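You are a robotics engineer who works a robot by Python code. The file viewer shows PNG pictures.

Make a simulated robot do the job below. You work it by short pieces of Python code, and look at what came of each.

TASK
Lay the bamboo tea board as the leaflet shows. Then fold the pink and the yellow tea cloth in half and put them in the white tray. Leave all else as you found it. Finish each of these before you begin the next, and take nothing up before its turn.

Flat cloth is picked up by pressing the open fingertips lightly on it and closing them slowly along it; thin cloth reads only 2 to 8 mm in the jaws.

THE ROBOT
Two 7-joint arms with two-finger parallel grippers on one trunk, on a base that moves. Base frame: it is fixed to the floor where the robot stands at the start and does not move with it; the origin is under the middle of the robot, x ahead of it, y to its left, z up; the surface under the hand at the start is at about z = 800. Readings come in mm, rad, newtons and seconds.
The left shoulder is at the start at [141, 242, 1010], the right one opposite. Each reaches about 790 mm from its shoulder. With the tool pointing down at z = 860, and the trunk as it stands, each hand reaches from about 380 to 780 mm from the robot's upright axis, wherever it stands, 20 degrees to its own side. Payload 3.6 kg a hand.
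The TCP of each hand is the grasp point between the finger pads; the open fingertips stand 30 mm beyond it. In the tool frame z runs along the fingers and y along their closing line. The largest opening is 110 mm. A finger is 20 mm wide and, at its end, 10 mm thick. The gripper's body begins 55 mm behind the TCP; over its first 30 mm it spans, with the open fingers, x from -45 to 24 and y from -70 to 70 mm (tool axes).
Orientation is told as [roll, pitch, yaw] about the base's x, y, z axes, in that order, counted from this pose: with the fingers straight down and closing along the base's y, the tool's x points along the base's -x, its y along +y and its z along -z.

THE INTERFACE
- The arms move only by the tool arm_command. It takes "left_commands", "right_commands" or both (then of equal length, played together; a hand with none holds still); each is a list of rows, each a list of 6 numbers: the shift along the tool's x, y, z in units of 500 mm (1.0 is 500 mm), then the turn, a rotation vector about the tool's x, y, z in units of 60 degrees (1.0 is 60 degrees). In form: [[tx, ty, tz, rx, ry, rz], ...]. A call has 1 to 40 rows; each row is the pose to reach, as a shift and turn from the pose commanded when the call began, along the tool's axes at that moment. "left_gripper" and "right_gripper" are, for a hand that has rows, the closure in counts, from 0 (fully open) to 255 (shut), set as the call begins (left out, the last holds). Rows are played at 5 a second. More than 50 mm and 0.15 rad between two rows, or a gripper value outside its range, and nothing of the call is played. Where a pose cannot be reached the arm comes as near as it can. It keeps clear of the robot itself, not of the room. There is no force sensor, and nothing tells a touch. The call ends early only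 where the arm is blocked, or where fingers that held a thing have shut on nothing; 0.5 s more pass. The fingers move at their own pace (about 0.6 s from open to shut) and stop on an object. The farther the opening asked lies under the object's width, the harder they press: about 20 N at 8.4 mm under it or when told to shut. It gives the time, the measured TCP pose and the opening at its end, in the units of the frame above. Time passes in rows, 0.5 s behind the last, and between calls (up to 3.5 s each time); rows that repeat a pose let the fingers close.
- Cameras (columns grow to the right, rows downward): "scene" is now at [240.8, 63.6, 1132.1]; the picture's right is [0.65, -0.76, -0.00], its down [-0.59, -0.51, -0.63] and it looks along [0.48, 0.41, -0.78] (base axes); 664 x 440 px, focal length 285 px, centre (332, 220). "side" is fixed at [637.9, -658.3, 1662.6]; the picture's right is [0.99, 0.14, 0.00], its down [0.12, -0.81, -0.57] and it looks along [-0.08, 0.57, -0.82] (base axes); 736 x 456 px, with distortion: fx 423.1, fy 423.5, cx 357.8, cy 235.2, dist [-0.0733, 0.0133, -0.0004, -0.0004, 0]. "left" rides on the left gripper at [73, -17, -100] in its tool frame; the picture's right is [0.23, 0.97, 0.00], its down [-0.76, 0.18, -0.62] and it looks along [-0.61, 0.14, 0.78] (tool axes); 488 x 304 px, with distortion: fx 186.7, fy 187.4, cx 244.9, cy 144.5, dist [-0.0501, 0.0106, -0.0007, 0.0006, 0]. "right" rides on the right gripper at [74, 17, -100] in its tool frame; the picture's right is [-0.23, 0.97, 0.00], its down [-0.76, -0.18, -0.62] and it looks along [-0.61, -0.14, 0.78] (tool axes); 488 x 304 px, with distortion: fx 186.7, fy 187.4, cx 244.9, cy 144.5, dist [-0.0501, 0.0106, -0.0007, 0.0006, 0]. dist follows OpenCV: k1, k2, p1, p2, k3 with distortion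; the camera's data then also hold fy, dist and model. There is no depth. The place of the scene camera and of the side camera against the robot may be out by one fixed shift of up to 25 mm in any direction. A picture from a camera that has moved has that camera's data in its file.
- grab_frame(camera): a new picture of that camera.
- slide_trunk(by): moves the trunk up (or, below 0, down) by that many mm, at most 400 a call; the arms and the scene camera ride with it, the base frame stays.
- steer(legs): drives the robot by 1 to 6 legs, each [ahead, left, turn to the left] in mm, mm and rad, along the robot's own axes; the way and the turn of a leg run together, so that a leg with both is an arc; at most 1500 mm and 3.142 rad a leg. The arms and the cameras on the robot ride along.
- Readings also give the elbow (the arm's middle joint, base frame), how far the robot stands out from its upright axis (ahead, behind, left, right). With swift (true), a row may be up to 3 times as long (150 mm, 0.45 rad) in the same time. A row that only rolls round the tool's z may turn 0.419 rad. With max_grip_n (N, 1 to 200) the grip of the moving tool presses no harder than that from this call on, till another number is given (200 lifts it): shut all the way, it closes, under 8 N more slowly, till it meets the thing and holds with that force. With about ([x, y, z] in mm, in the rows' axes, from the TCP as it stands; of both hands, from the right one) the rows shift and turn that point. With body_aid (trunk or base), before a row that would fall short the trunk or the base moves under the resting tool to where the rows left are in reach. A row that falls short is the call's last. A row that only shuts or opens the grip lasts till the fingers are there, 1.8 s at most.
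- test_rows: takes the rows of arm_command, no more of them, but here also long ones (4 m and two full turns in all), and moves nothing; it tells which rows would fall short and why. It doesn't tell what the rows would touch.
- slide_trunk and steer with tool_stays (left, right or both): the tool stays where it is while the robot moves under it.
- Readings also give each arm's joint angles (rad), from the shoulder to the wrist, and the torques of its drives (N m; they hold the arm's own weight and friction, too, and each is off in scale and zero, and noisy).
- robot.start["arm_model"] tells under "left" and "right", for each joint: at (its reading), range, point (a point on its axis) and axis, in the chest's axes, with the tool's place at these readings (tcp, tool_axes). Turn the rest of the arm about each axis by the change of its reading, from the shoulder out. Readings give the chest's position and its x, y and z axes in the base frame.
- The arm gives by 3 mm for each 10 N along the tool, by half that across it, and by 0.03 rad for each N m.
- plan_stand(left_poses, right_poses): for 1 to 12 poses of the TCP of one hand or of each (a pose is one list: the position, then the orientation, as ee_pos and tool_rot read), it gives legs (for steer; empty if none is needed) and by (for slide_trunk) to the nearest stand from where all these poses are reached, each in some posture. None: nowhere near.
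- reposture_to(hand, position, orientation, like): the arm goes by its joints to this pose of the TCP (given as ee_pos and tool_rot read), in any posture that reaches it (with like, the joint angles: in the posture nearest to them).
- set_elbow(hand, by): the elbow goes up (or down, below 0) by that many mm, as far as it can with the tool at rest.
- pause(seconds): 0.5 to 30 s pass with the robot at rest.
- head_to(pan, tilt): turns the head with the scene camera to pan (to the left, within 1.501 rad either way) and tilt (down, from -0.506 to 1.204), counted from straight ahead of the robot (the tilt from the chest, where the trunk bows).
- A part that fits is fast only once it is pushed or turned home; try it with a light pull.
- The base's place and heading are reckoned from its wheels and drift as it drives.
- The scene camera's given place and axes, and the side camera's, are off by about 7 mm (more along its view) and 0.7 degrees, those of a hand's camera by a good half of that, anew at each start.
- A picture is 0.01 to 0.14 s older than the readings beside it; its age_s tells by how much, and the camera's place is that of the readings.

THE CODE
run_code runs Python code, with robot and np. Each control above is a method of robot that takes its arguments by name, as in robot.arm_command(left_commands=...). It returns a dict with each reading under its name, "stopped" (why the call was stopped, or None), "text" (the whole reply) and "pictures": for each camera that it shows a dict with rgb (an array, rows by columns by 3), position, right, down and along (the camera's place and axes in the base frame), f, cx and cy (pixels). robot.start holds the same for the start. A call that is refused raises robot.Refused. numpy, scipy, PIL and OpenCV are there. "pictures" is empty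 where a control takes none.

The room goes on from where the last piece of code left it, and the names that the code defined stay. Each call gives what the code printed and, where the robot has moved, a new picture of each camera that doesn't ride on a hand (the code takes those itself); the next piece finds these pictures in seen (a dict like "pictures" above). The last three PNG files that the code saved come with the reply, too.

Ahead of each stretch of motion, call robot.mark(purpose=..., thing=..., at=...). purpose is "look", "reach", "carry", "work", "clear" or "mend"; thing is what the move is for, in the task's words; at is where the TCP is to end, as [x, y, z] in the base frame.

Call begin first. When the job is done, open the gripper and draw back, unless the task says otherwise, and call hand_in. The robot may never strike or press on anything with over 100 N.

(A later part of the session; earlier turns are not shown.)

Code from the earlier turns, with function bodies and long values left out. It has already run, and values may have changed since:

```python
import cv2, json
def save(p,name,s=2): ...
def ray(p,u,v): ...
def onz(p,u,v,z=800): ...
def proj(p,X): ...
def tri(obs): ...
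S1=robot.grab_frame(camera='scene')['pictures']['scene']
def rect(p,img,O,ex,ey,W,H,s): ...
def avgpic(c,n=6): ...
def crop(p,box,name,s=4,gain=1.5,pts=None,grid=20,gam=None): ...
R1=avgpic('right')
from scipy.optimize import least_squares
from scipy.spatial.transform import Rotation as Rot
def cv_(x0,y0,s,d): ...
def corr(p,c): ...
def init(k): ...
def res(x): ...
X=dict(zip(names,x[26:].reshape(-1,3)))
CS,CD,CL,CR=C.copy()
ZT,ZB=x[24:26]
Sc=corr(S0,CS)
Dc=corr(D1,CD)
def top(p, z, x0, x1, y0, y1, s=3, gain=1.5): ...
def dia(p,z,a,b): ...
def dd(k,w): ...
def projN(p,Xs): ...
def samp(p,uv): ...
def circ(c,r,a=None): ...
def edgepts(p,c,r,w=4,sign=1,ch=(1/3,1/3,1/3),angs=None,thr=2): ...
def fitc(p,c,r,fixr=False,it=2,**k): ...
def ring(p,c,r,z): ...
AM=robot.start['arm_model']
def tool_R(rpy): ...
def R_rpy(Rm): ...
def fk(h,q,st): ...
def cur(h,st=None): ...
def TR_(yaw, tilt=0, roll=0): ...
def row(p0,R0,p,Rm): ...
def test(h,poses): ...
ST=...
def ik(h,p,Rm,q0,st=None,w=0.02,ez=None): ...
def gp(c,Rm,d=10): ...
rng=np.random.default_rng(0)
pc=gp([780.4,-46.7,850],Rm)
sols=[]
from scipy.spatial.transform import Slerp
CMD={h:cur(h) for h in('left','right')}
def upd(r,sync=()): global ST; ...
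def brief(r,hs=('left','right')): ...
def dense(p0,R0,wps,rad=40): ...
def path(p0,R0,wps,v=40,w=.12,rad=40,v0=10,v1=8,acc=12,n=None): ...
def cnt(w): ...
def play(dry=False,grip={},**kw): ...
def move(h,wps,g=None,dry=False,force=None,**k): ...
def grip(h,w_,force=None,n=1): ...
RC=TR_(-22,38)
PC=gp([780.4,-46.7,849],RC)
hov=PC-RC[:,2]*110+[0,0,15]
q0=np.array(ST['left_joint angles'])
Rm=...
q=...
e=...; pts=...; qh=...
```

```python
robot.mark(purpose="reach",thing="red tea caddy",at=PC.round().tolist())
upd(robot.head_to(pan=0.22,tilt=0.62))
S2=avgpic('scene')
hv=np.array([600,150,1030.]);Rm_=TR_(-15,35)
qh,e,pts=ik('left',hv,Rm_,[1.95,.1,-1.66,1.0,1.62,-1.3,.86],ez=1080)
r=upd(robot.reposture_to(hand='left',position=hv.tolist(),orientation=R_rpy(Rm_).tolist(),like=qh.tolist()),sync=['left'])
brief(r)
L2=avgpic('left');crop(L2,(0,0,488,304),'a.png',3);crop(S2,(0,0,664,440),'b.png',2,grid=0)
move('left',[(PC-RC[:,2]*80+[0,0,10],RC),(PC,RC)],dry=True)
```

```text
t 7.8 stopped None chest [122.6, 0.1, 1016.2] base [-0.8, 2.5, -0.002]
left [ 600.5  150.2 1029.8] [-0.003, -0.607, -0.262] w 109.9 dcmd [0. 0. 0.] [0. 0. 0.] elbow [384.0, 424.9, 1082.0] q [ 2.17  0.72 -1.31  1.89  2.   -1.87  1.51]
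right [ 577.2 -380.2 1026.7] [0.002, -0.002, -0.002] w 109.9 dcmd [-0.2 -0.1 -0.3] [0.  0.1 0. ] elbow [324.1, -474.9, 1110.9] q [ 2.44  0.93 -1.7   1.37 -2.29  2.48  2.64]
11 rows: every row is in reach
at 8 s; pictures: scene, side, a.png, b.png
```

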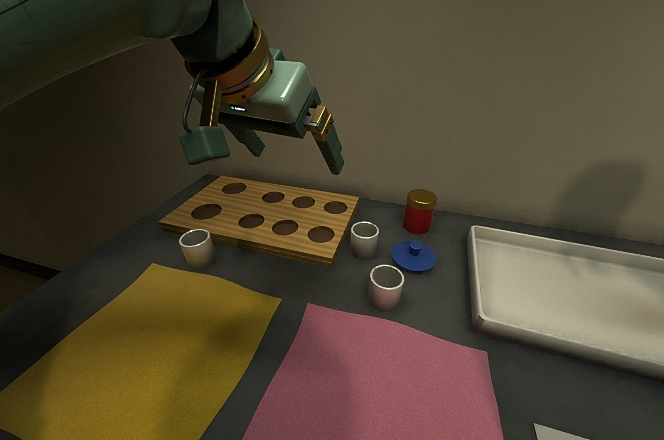

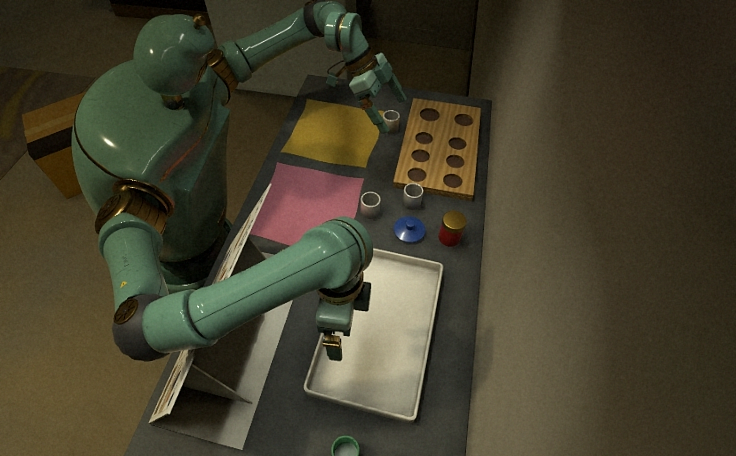

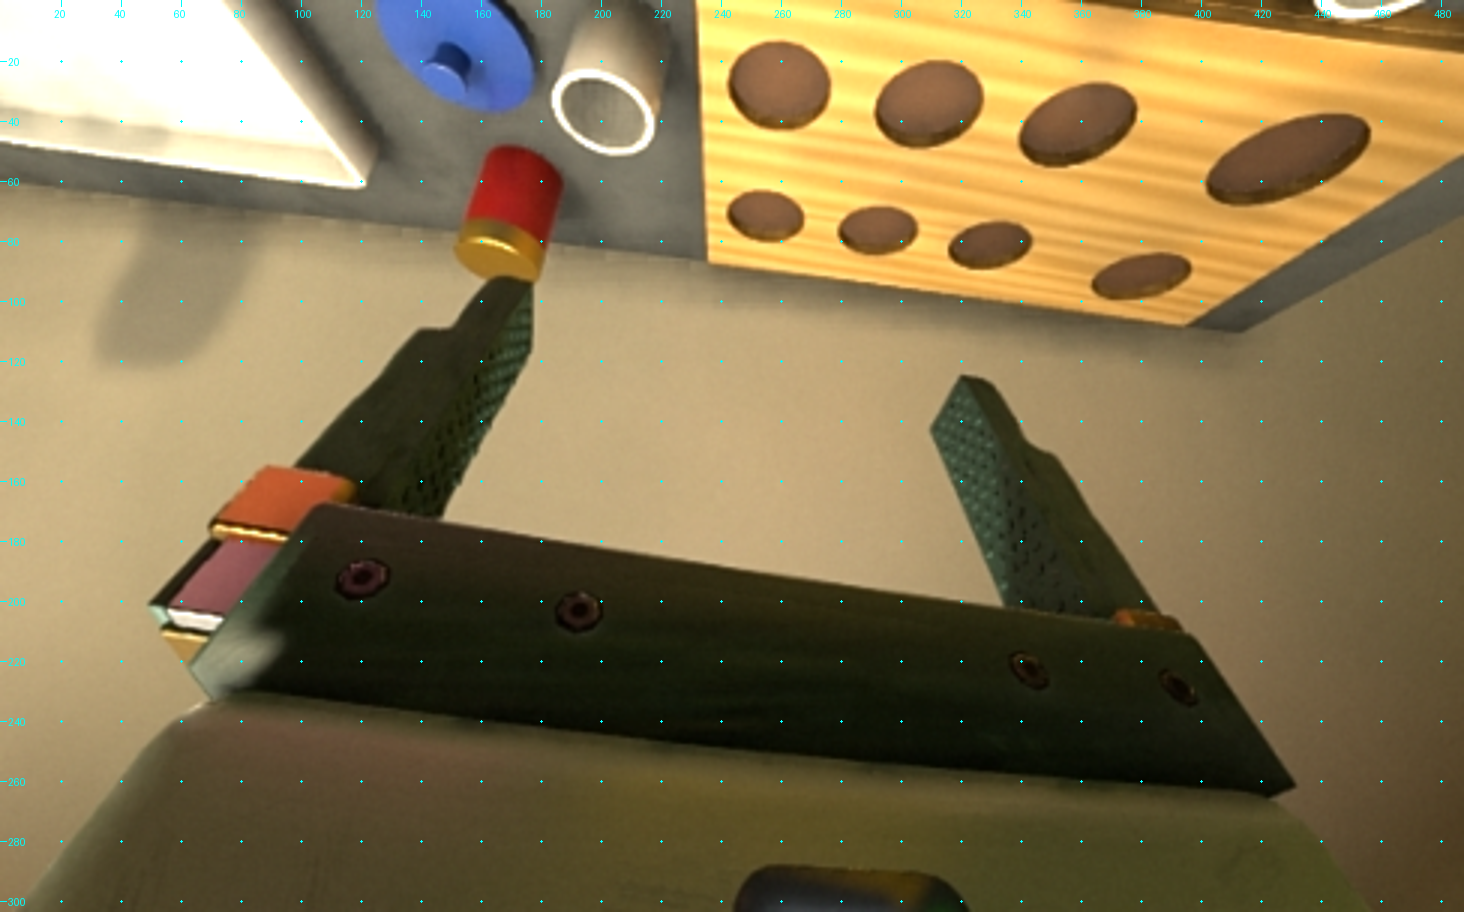

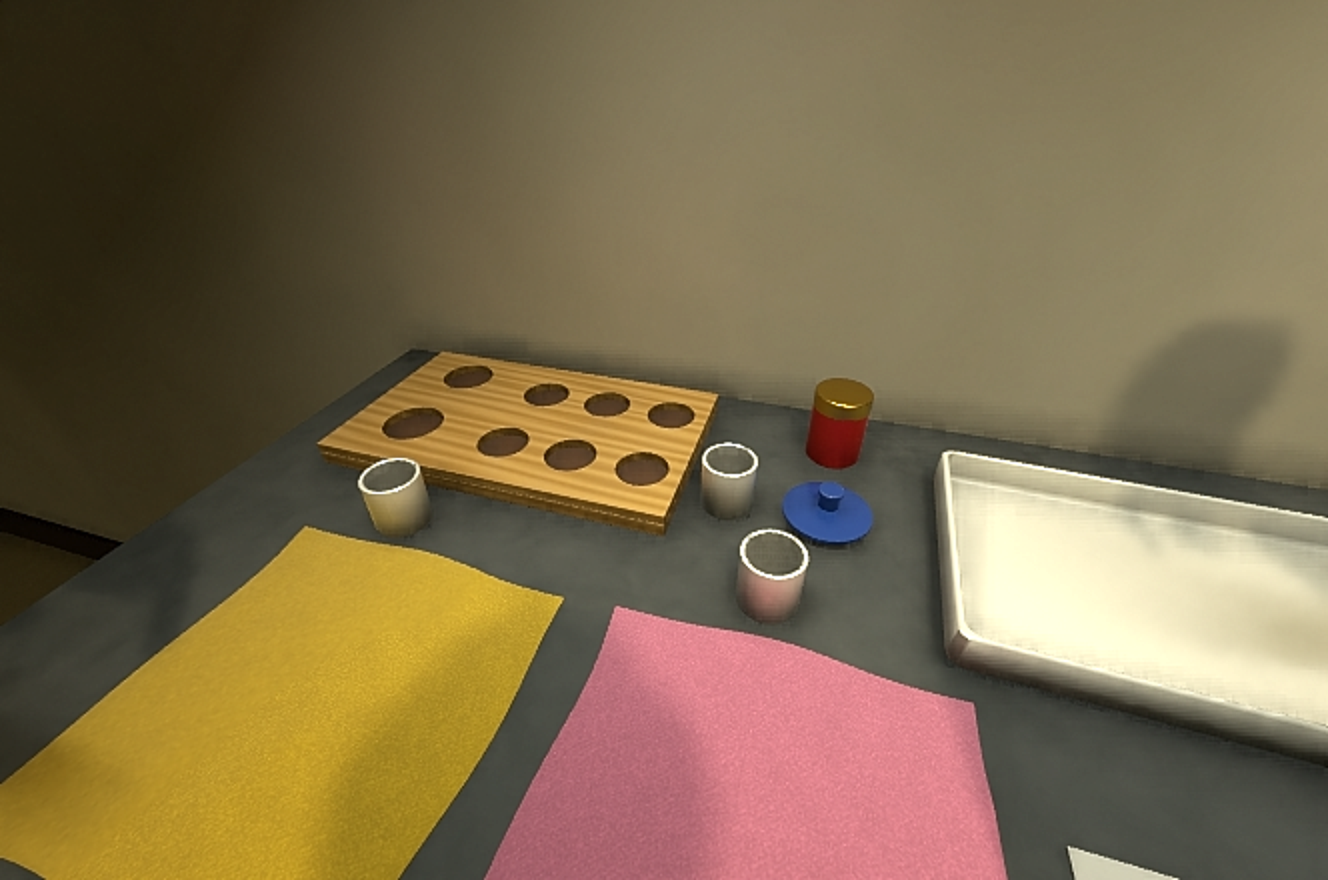

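```python
W={k:(X[k].copy(),r_) for k,r_ in dict(hP=30,hC=28,w1=25,w2=25,w3=25,g1=25,g2=25,g3=25).items()}
for k in W:
    a=fitc(Sc,X[k],W[k][1],ch=(.5,.5,0))[0];b=fitc(Dc,X[k],W[k][1],ch=(.5,.5,0))[0];W[k]=(np.array([*(a[:2]+b[:2])/2,ZB]),W[k][1])
def shift(p,d,rv=(0,0,0)):
    q=dict(p);q['position']=np.array(p['position'])+d;Rr=Rot.from_rotvec(rv).as_matrix()
    for k in('right','down','along'): q[k]=Rr@np.array(p[k])
    return q
def onzN(p,uv,z):
    uv=np.asarray(uv,float).reshape(-1,2)
    if 'dist' in p:
        K=np.array([[p['f'],0,p['cx']],[0,p['fy'],p['cy']],[0,0,1]])
        xy=cv2.undistortPointsIter(uv[:,None,:],K,np.array(p['dist']),None,None,(3,30,1e-9))[:,0]
    else: xy=(uv-[p['cx'],p['cy']])/p['f']
    d=np.array(p['along'])+xy[:,:1]*p['right']+xy[:,1:]*p['down'];o=np.array(p['position'])
    return o+d*((z-o[2])/d[:,2])[:,None]
def inimg(p,uv,m=2): return (uv[:,0]>m)&(uv[:,0]<p['rgb'].shape[1]-1-m)&(uv[:,1]>m)&(uv[:,1]<p['rgb'].shape[0]-1-m)
def locate(p,keys,rot=0.01,w=6,extra=[],it=3,angs={},d0=(0,0,0)):
    v=np.r_[d0,0,0,0].astype(float)
    for i in range(it):
        q=shift(p,v[:3],v[3:]);E=[]
        for k in keys:
            c,r_=W[k];Xs,uv=edgepts(q,c,r_,w=w if i==0 else 3,ch=(.5,.5,0),angs=angs.get(k),thr=4);m=inimg(p,uv)
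            if m.sum()>5: E.append((c,r_,uv[m]))
        def f(v):
            q=shift(p,v[:3],v[3:]);o=[np.linalg.norm((onzN(q,uv,c[2])-c)[:,:2],axis=1)-r_ for c,r_,uv in E]
            o+=[(proj(q,Xw)-uv)*3 for Xw,uv in extra]
            return np.r_[np.concatenate(o),v[3:]/rot,v[:3]/30]
        s=least_squares(f,v,loss='cauchy',f_scale=.5);v=s.x
    return shift(p,v[:3],v[3:]),v[:3],np.degrees(v[3:]),round(float(np.median(np.abs(s.fun))),2)
ex=[(X['B'],(603/3-.5,112/3-.5)),(X['knob'],(447/3-.5,76/3-.5)),(X['bFR'],(708/3-.5,264/3-.5))]
o=locate(L2,list(W),extra=ex);print('raw',o[1:]);L2w=o[0]
o2=locate(corr(L2,CL),list(W),extra=ex);print('corr',o2[1:])
o3=locate(corr(S2,CS),list(W));print('scene',o3[1:])
pt,Rt=cur('left')
tips={(10,-55,30):(709/4-.5,377/4-.5),(-10,-55,30):(532/3-.5,350/3-.5),(10,55,30):(961/3-.5,375/3-.5),(-10,55,30):(930/3-.5,430/3-.5)}
for t_,uv in tips.items(): print(t_,np.array(uv),proj(L2,pt+Rt@t_),proj(corr(L2,CL),pt+Rt@t_))
crop(L2,(130,80,370,180),'a.png',6,grid=10,gam=.6)
```

```text
raw (array([ 0.49, -9.46, -2.47]), array([ 0.12, -0.24,  0.46]), 0.19)
corr (array([-1.86, -6.41, -0.52]), array([ 0.19, -0.39,  0.4 ]), 0.2)
scene (array([-0.85,  2.16, -0.78]), array([-0.03,  0.11,  0.03]), 0.22)
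(10, -55, 30) [176.75  93.75] [174.81  89.5 ] [176.68  90.54]
(-10, -55, 30) [176.83 116.17] [174.72 113.13] [176.38 114.61]
(10, 55, 30) [319.83 124.5 ] [313.69 119.08] [318.18 120.97]
(-10, 55, 30) [309.5  142.83] [303.51 138.36] [307.46 140.49]
at 8 s; pictures: a.png
```

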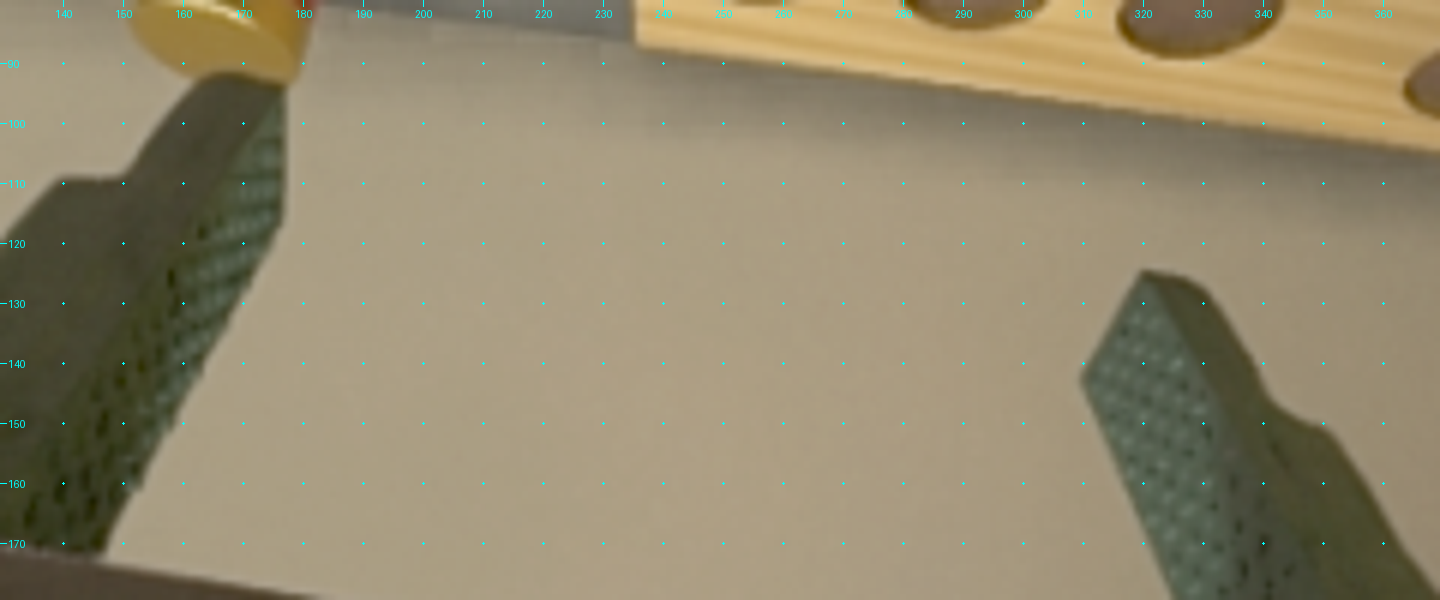

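```python
def mount(p,pt,Rt,tips,prior=np.zeros(6)):
    def f(c):
        q=corr(p,c);return np.r_[np.concatenate([(proj(q,pt+Rt@t_)-uv)/.6 for t_,uv in tips.items()]),(c[:3]-prior[:3])/3,(c[3:]-prior[3:])/.005]
    s=least_squares(f,prior);return s.x,s.fun[:2*len(tips)]*.6
ML,e=mount(L2,pt,Rt,tips,CL);print(ML[:3],np.degrees(ML[3:]),e)
ptR,RtR=cur('right')
tipsR={(10,55,30):(937/3-.5,262/3-.5),(-10,55,30):(937/3-.5,329/3-.5),(10,-55,30):(508/3-.5,355/3-.5),(-10,-55,30):(539/3-.5,411/3-.5)}
MR,e=mount(R1,ptR,RtR,tipsR,CR);print(MR[:3],np.degrees(MR[3:]),e)
MM={'left':ML,'right':MR}
def toolw(h,p,q):
    # true tool pose in my world, from raw picture p and located camera q
    c=corr(p,MM[h]);pt,Rt=cur(h)
    A=np.array([c['right'],c['down'],c['along']]).T;B=np.array([q['right'],q['down'],q['along']]).T
    Rr=B@A.T;return q['position']+Rr@(pt-c['position']),Rr@Rt
o=locate(corr(L2,ML),list(W),extra=ex);print(o[1:])
pw,Rw=toolw('left',L2,o[0]);print('off',pw-pt)
S2c=o3[0];S3=avgpic('scene');D2=corr(avgpic('side'),CD)
S3c=dict(S2c);S3c['rgb']=S3['rgb'];print(S3['position'],S2['position'])
def fingers(pw,Rw,w_=110): return np.array([pw+Rw@[x,s*(w_/2+t),z] for s in(1,-1) for x in(10,-10) for t in(0,10) for z in (30,)])
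crop(S3c,(170,80,370,190),'a.png',6,grid=0,gam=.6,pts=projN(S3c,fingers(pw,Rw)))
crop(D2,(330,50,430,145),'b.png',8,grid=0,gam=.6,pts=projN(D2,fingers(pw,Rw)))
```

```text
[-3.2  -3.76  4.63] [ 0.13 -0.02 -0.22] [ 0.33 -0.71 -0.09  0.99  0.16 -0.71 -0.49  0.44]
[2.14 1.45 4.36] [-0.27  0.5   0.18] [-0.29 -0.84 -0.07  1.34 -0.05 -0.87  0.54  0.39]
(array([-2.55, -5.39,  2.01]), array([ 0.32, -0.4 ,  0.43]), 0.2)
off [-2.22 -4.33  2.76]
[ 279.8   24.8 1160.7] [ 279.6   24.8 1160.8]
at 8 s; pictures: a.png, b.png
```

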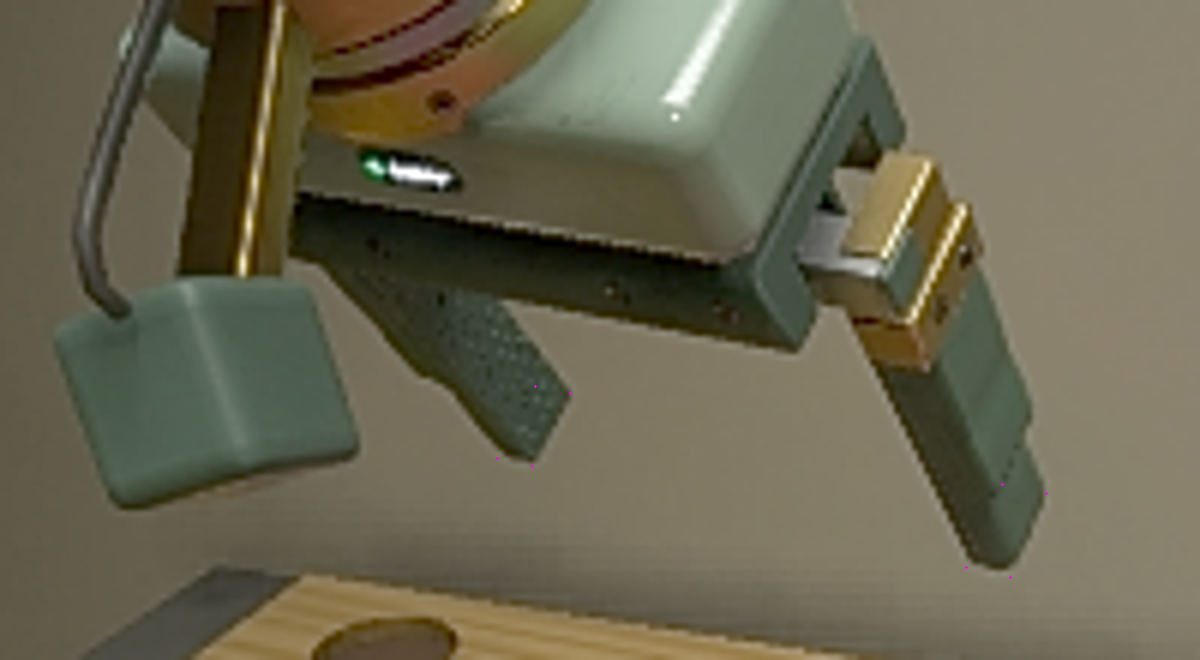

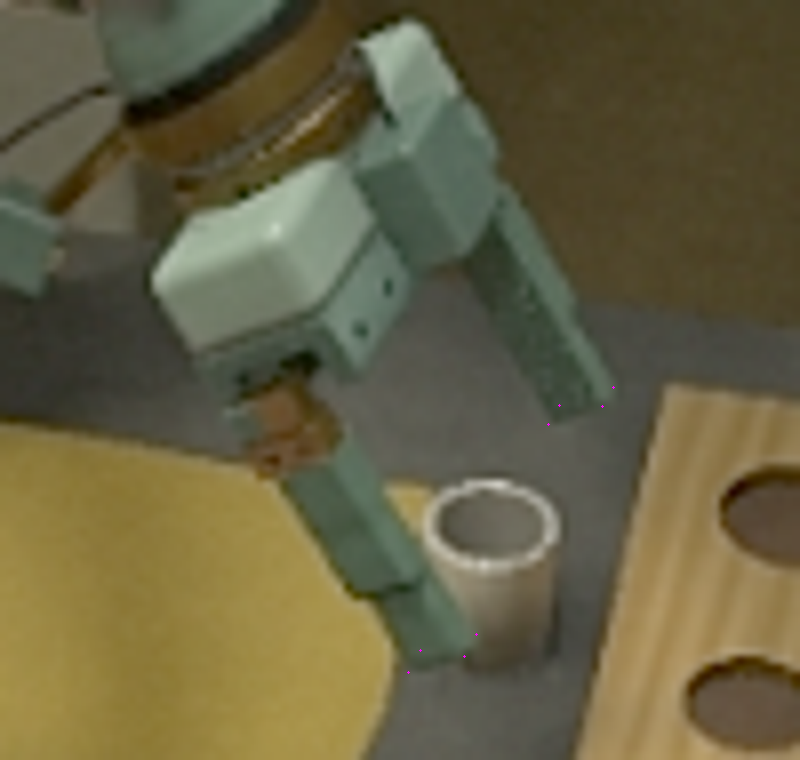

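```python
off=pw-pt
CAD=np.array([780.4,-46.7,ZT])
PC=gp(CAD+[0,0,44],RC)
robot.mark(purpose="reach",thing="red tea caddy",at=(PC-off).round().tolist())
move('left',[(PC-off-RC[:,2]*110+[0,20,20],RC),(PC-off-RC[:,2]*55,RC)],g=80)
L3=avgpic('left');L3c=shift(corr(L3,ML),off)
def cyl(p,c,r_,h): return np.vstack([ring(p,c,r_,c[2]),ring(p,c,r_,c[2]+h)])
crop(L3c,(0,0,488,220),'a.png',3,grid=0,gam=.6,pts=np.vstack([cyl(L3c,CAD,26,74)]+[ring(L3c,W[k][0],W[k][1],ZB) for k in W]))
```

```text
t 10.3 stopped None chest [122.7, -0.1, 1016.2] base [-0.8, 2.5, -0.002]
left [745.2 -27.5 898.7] [0.005, -0.665, -0.386] w 80.1 dcmd [-0.3 -0.1  0.6] [ 0.2 -0.2  0.1] elbow [454.2, 236.0, 1001.8] q [ 1.87  0.07 -1.33  1.08  1.44 -1.43  1.04]
at 10 s; pictures: scene, side, a.png
```

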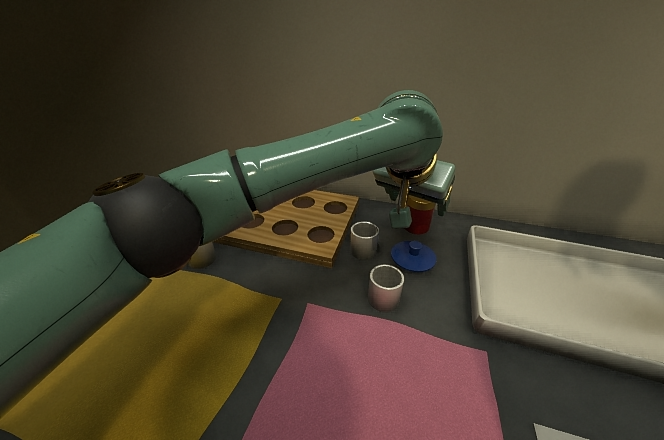

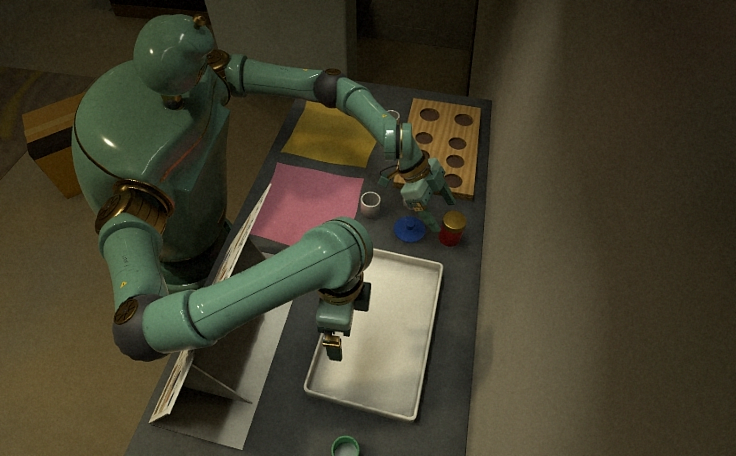

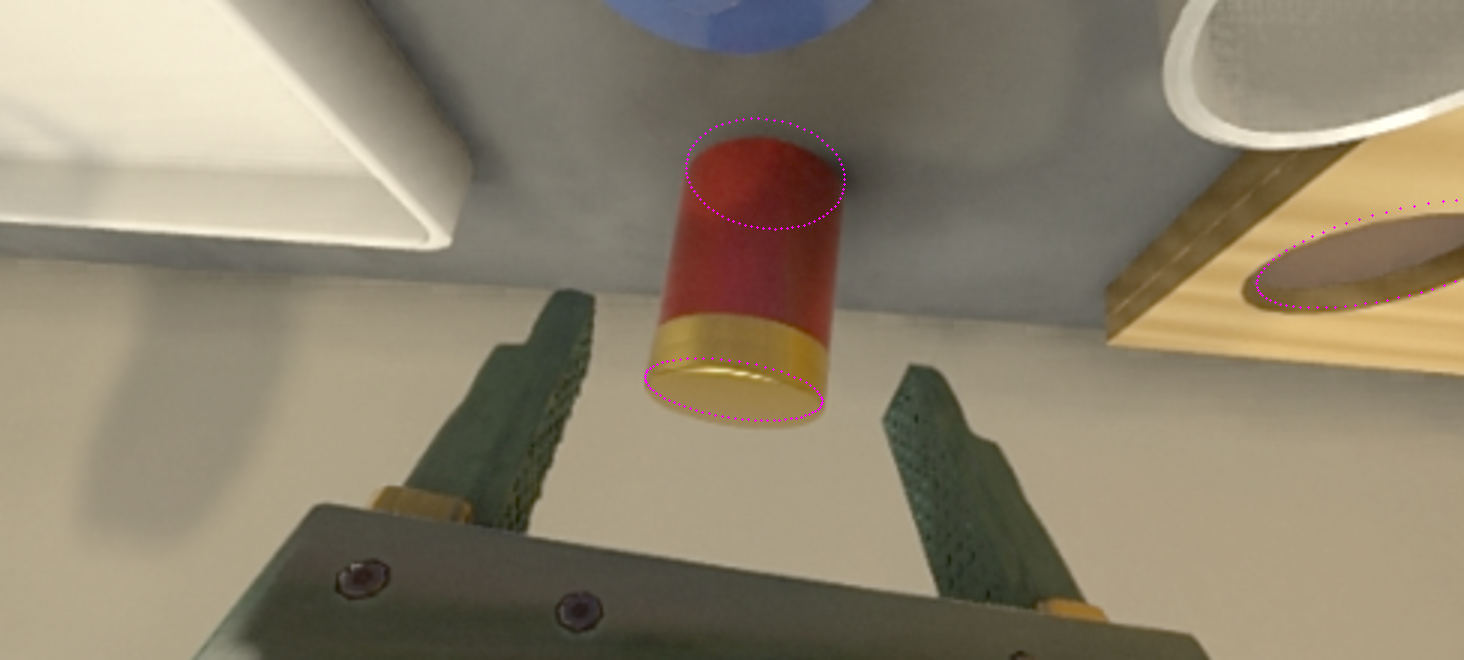

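```python
ex=[(X['bFR'],(1108/3-.5,345/3-.5)),(X['cad'],(737/3-.5,394/3-.5)),(np.r_[X['bFR'][:2],ZT],(1107/3-.5,290/3-.5))]
o=locate(corr(L3,ML),['w3'],extra=ex,rot=.006,d0=off);print(o[1:])
pw,Rw=toolw('left',L3,o[0]);off3=pw-cur('left')[0];print(off3)
off=np.clip(off3,off-4,off+4)
move('left',[(PC-off,RC)],v=25)
grip('left',0,force=20)
L4=avgpic('left');st4=ST;L4c=shift(corr(L4,ML),off)
crop(L4c,(0,0,488,220),'a.png',3,grid=0,gam=.6,pts=np.vstack([cyl(L4c,CAD,26,74)]+[ring(L4c,W[k][0],W[k][1],ZB) for k in W]))
```

```text
(array([-8.14, -4.48,  4.35]), array([-0.25,  0.  ,  0.24]), 0.22)
[-8.03 -4.13  4.44]
t 11.5 stopped None chest [122.7, -0.1, 1016.2] base [-0.8, 2.5, -0.002]
left [781.  -39.5 853.9] [0.004, -0.666, -0.386] w 80.1 dcmd [0.1 0.8 0.8] [ 0.1 -0.2  0. ] elbow [448.1, 187.9, 985.1] q [ 1.81 -0.08 -1.33  0.73  1.37 -1.24  0.81]
t 12.6 stopped None chest [122.8, -0.1, 1016.2] base [-0.8, 2.5, -0.002]
left [780.8 -39.5 853.7] [0.003, -0.665, -0.386] w 53.5 dcmd [-0.1  0.8  0.6] [ 0.1 -0.1 -0. ] elbow [448.1, 187.9, 985.1] q [ 1.81 -0.08 -1.32  0.73  1.37 -1.24  0.81]
at 13 s; pictures: scene, side, a.png
```

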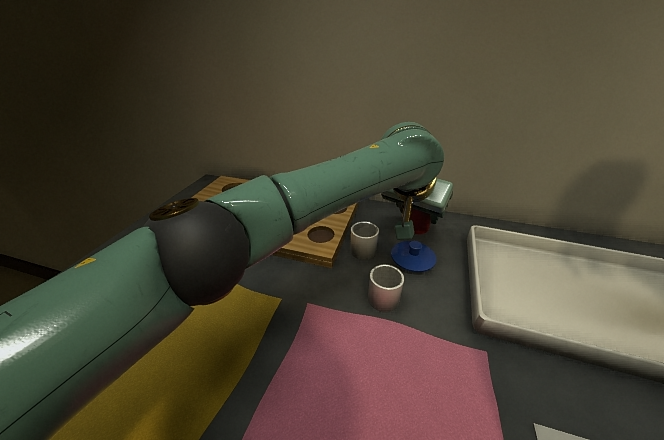

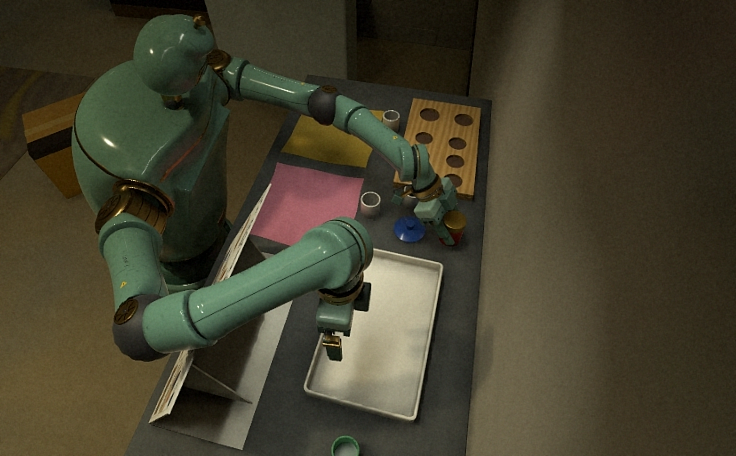

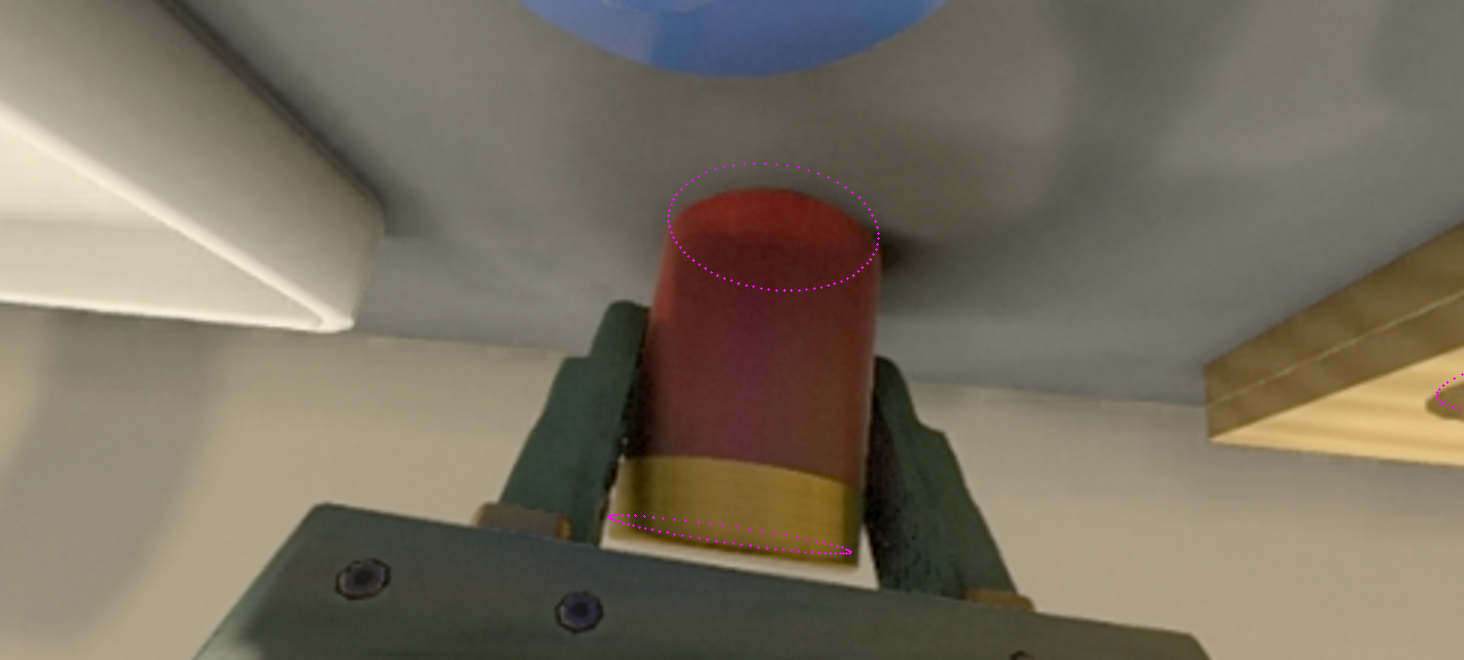

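```python
D4=corr(avgpic('side'),CD)
print('lid',fitc(Sc,[681.8,-38.4,ZT+10],39,sign=-1,w=3,ch=(-1,0,1))[:4],fitc(Dc,[681.8,-38.4,ZT+10],39,sign=-1,w=3,ch=(-1,0,1))[:4],fitc(S2c,[681.8,-38.4,ZT+10],39,sign=-1,w=3,ch=(-1,0,1))[:4])
pw4,Rw4=cur('left');pw4=pw4+off
print(L4c['position'])
feat=[X['bFR'],np.r_[X['bFR'][:2],ZT],X['trFL']]+[np.array([911.4,513.1,ZT])+t*np.array([-120,-1384,0]) for t in np.linspace(.3,.5,30)]
crop(L4c,(0,0,488,220),'a.png',3,grid=0,gam=.6,pts=np.vstack([projN(L4c,feat),ring(L4c,[681.8,-38.4],39,ZT+10),cyl(L4c,CAD,27,74)]))
crop(S2c,(385,180,450,280),'b.png',10,grid=0,gam=.6,pts=np.vstack([cyl(S2c,CAD,27,74)]))
crop(D4,(410,190,480,255),'c.png',14,grid=0,gam=.6,pts=np.vstack([cyl(D4,CAD,27,74),projN(D4,fingers(pw4,Rw4,54))]))
```

```text
lid (array([680.66, -38.34, 815.65]), np.float64(38.82), 0.34, 68) (array([681.75, -39.84, 815.65]), np.float64(38.93), 0.22, 71) (array([680.78, -38.62, 815.65]), np.float64(39.06), 0.28, 72)
[660.33 -19.6  887.66]
at 13 s; pictures: a.png, b.png, c.png
```

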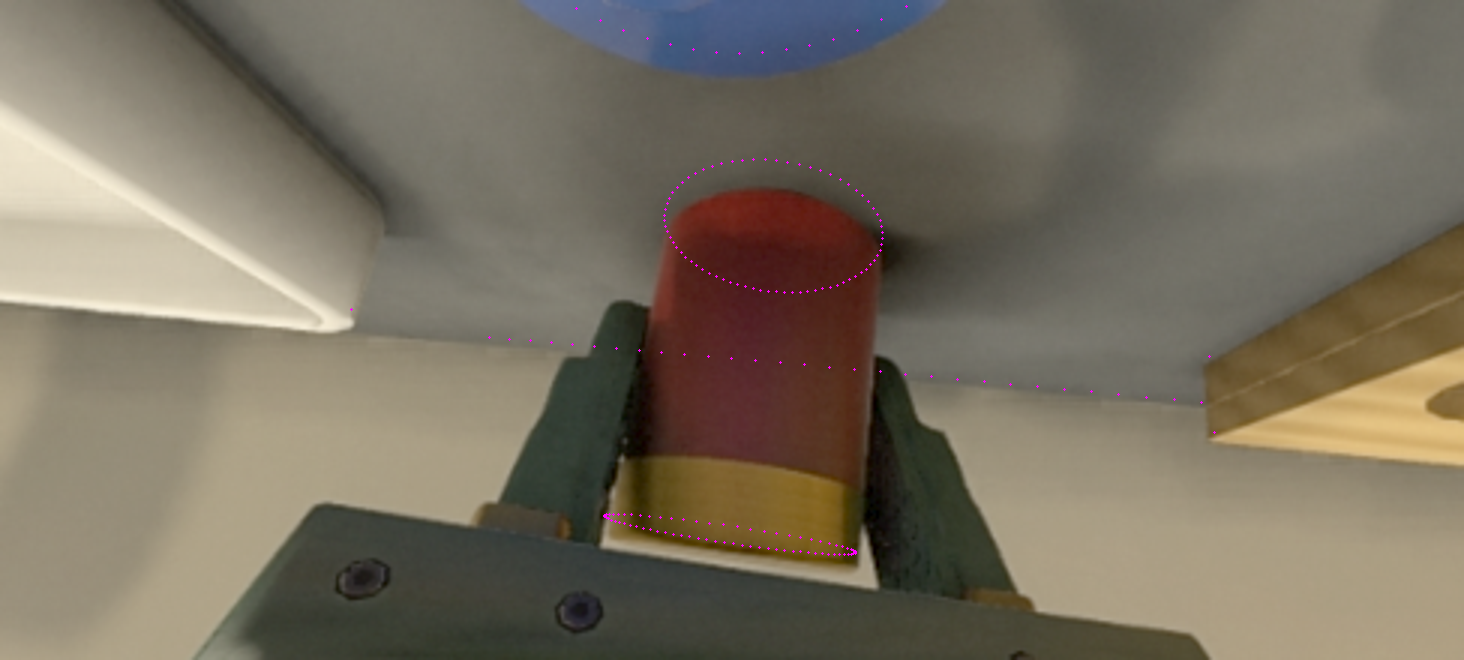

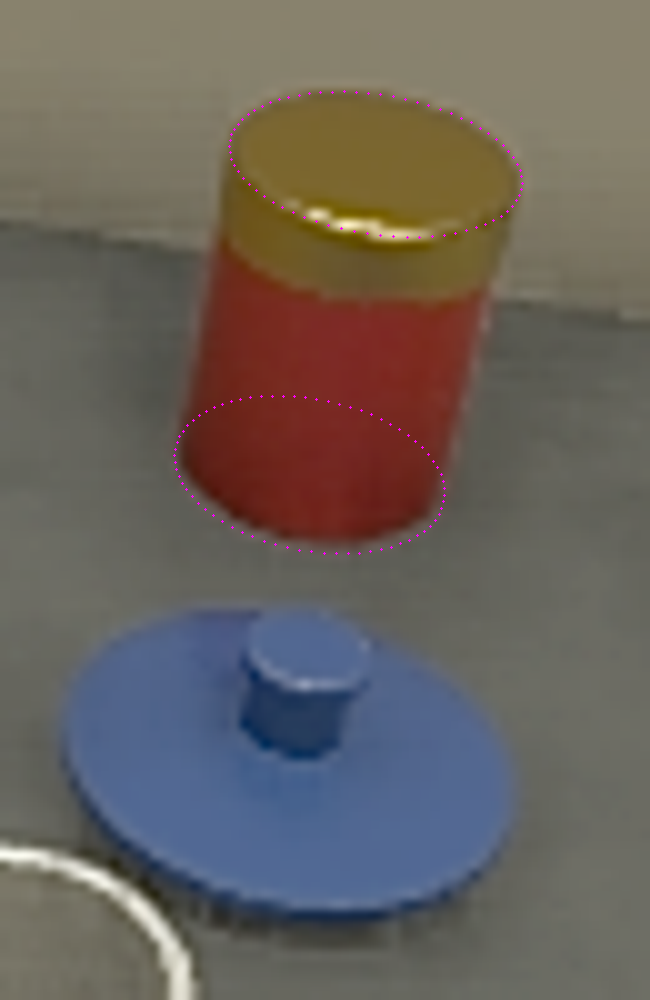

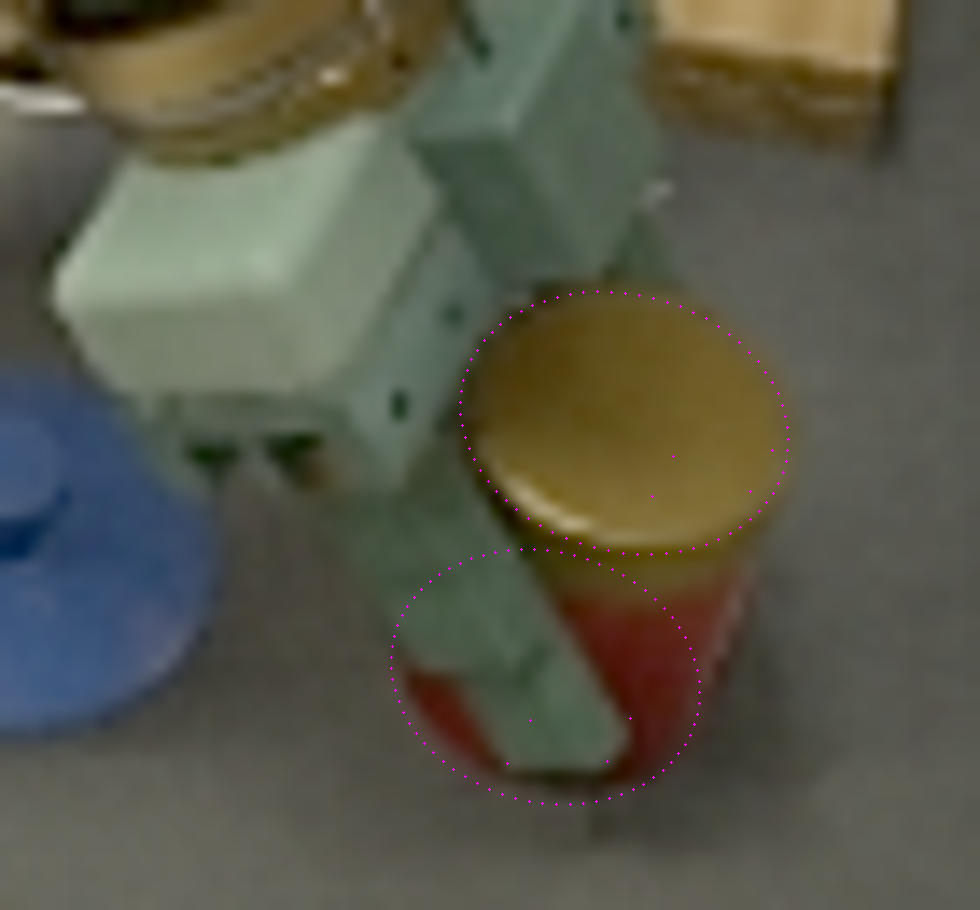

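```python
ex=[(X['bFR'],(1210/3-.5,441/3-.5)),(np.r_[X['bFR'][:2],ZT],(1204/3-.5,366/3-.5)),(X['trFL'],(345/3-.5,323/3-.5)),(X['cad'],(731/3-.5,544/3-.5)),(np.array([681+39*np.cos(-.45),-39+39*np.sin(-.45),ZT+10]),(735/3-.5,77/3-.5))]
o=locate(corr(L4,ML),['w3'],extra=ex,rot=.005,d0=off);print(o[1:])
pw,Rw=toolw('left',L4,o[0]);off=pw-cur('left')[0];print(off)
held=Rw.T@(CAD-pw);print('held',held)
RP=TR_(8,38)
tgt=lambda c,Rm,dz=0:np.array([c[0],c[1],ZB-10+dz])-Rm@held-off
robot.mark(purpose="carry",thing="red tea caddy",at=tgt(W['hC'][0],RP).round().tolist())
p0=CMD['left'][0]
wp=[(p0+[-8,3,75],RC,35),(tgt(W['hC'][0],RP,65)+[-8,0,0],RP,35),(tgt(W['hC'][0],RP,22),RP)]
move('left',wp,dry=True)
```

```text
(array([-9.88, -2.84,  3.17]), array([-0.07,  0.12, -0.45]), 0.21)
[-10.13  -3.77   2.96]
held [23.31  0.53 46.54]
16 rows: every row is in reach
at 13 s; pictures: scene, side
```

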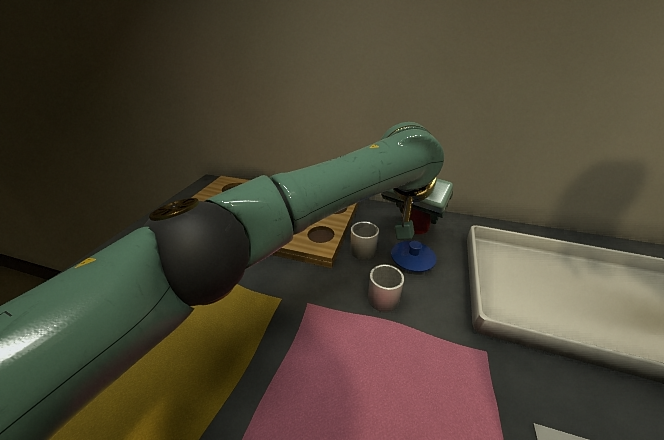

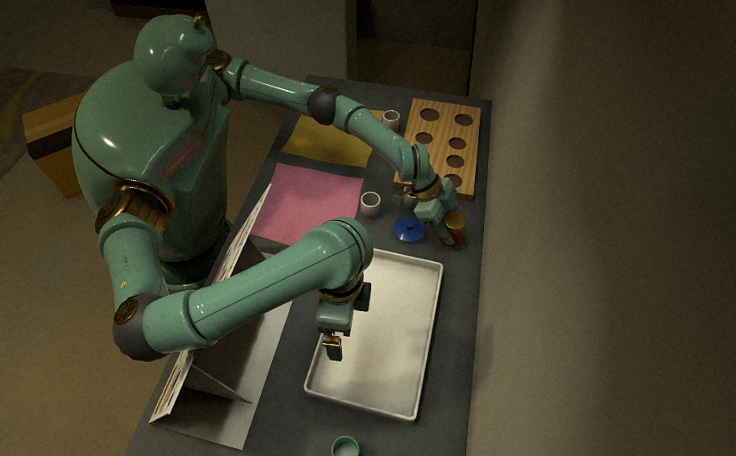

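```python
off=np.array([-7,-4,2.5]);pw,Rw=cur('left');pw=pw+off;held=Rw.T@(CAD-pw);print(held)
wp=[(p0+[-8,3,75],RC,35),(tgt(W['hC'][0],RP,65)+[-8,0,0],RP,35),(tgt(W['hC'][0],RP,22),RP)]
move('left',wp)
def look_place(h,keys,c,r_,hh,box=None,angs={},names='abc'):
    global Lr,Lw,Dn,Sn
    Lr=avgpic(h);Dn=corr(avgpic('side'),CD);Sn=dict(SCN);Sn['rgb']=avgpic('scene')['rgb']
    Lw=shift(corr(Lr,MM[h]),off)
    pw,Rw=cur(h);pw=pw+off;b=pw+Rw@held;print('bottom',b,'hole',c)
    crop(Lw,(0,0,488,220),'a.png',3,grid=0,gam=.6,pts=np.vstack([cyl(Lw,b,r_,hh)]+[ring(Lw,W[k][0],W[k][1],ZB) for k in W]))
    u,v=proj(Dn,b+[0,0,hh/2]).astype(int)
    crop(Dn,(u-40,v-35,u+30,v+30),'b.png',14,grid=0,gam=.6,pts=np.vstack([cyl(Dn,b,r_,hh),projN(Dn,fingers(pw,Rw,2*r_))]))
SCN=S2c
look_place('left',[],W['hC'][0],27,74)
```

```text
[25.43 -0.61 44.3 ]
t 16.2 stopped None chest [122.8, 0.1, 1016.0] base [-0.8, 2.5, -0.002]
left [814.8 376.7 890.9] [0.002, -0.665, 0.141] w 53.5 dcmd [-0.3  0.2  1.5] [ 0.1 -0.1  0.1] elbow [414.1, 394.8, 998.1] q [ 1.84  0.6  -1.23  0.85  1.45 -1.33  0.77]
bottom [815.12 373.21 842.85] hole [815.36 372.87 829.36]
at 16 s; pictures: scene, side, a.png, b.png
```

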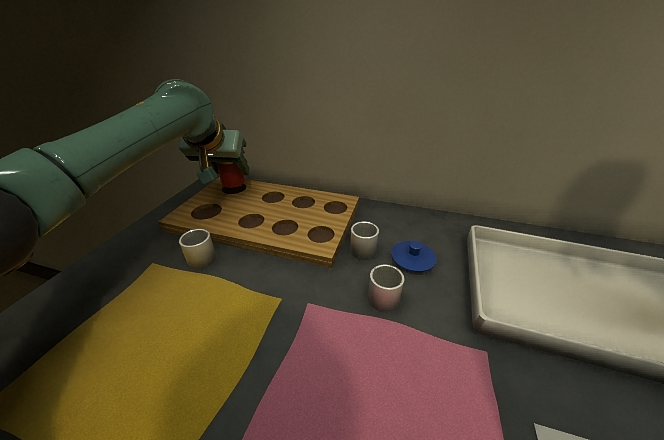

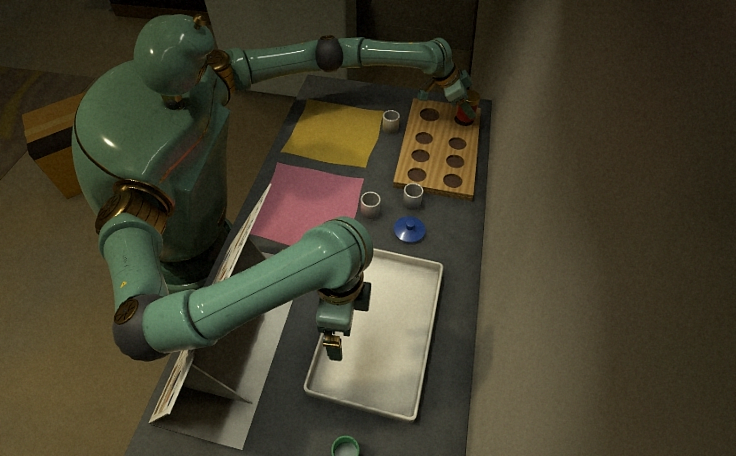

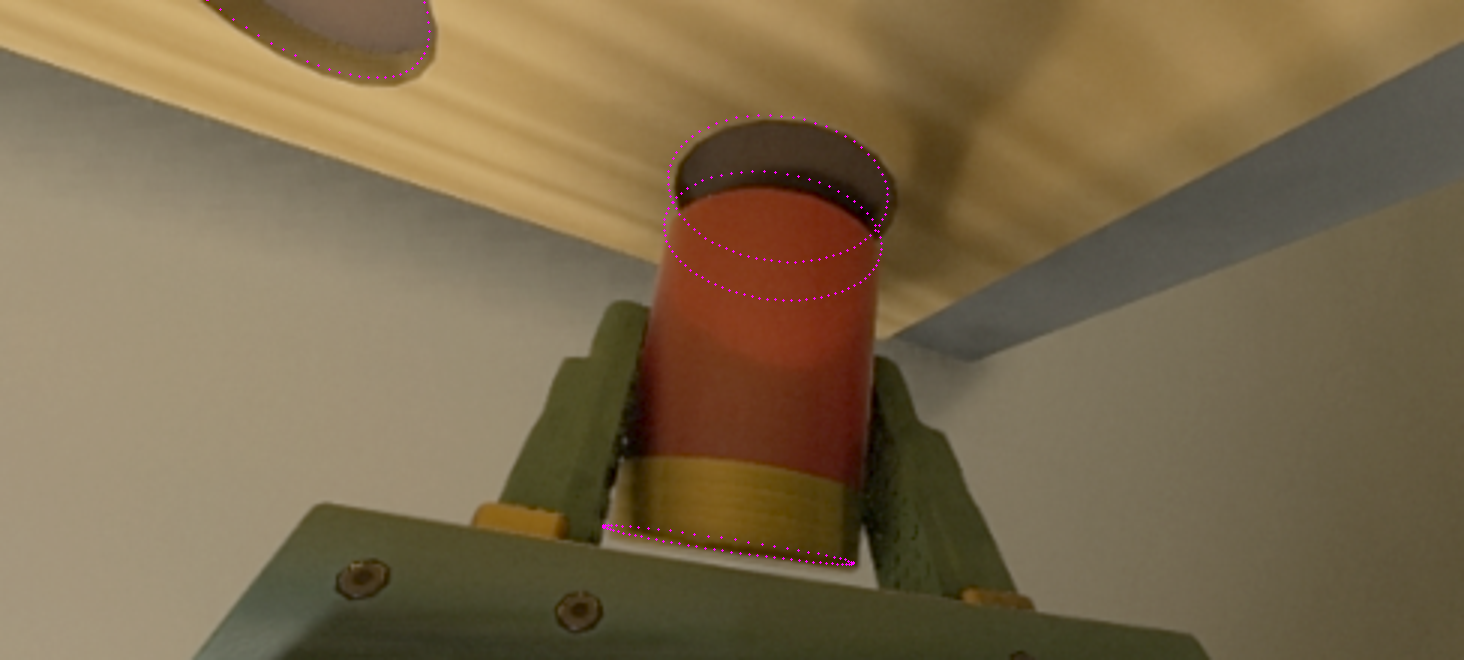

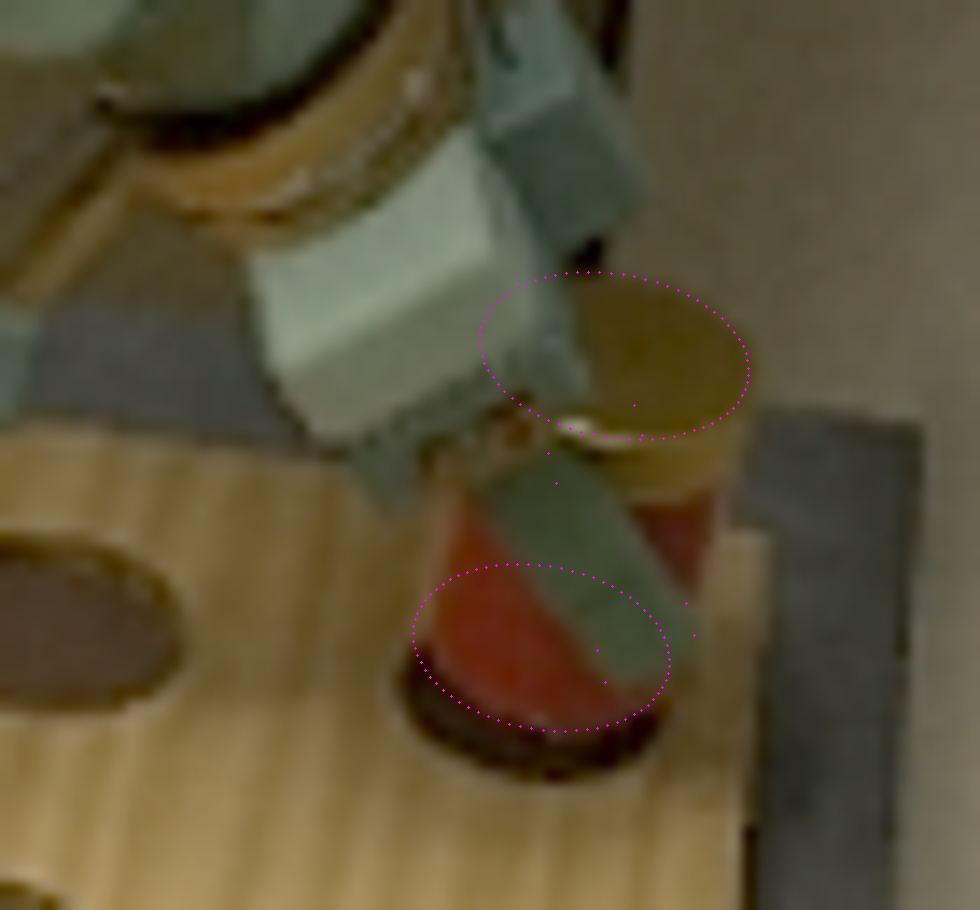

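```python
ex=[(X['tBL'],(975/3-.5,361/3-.5))]
o=locate(corr(Lr,ML),['hC','w1'],extra=ex,rot=.006,d0=off,angs={'hC':np.arange(95,280,3)},w=5);print(o[1:])
pw,Rw=toolw('left',Lr,o[0]);print('off',pw-cur('left')[0],'bottom',pw+Rw@held)
Lw=o[0];b=pw+Rw@held
crop(Lw,(50,0,350,200),'a.png',5,grid=0,gam=.6,pts=np.vstack([cyl(Lw,b,27,74)]+[ring(Lw,W[k][0],W[k][1],ZB) for k in W]+[projN(Lw,[X['bFL'],X['tBL']])]))
print(fitc(Dn,b+[0,0,74],27,fixr=True,sign=-1,w=4,ch=(1,1,-2),angs=np.arange(-20,110,4),thr=.5)[:4],fitc(Dc,CAD+[0,0,74],27,fixr=True,sign=-1,w=4,ch=(1,1,-2),angs=np.arange(-20,110,4),thr=.5)[:4])
```

```text
(array([-6.18, -5.44,  0.79]), array([ 0.42, -0.07, -0.58]), 0.11)
off [-5.8  -6.35  1.19] bottom [816.39 371.17 841.54]
(array([818.81, 371.68, 915.54]), np.float64(27.0), 0.91, 33) (array([780.29, -46.35, 879.65]), np.float64(27.0), 0.19, 33)
at 16 s; pictures: a.png
```

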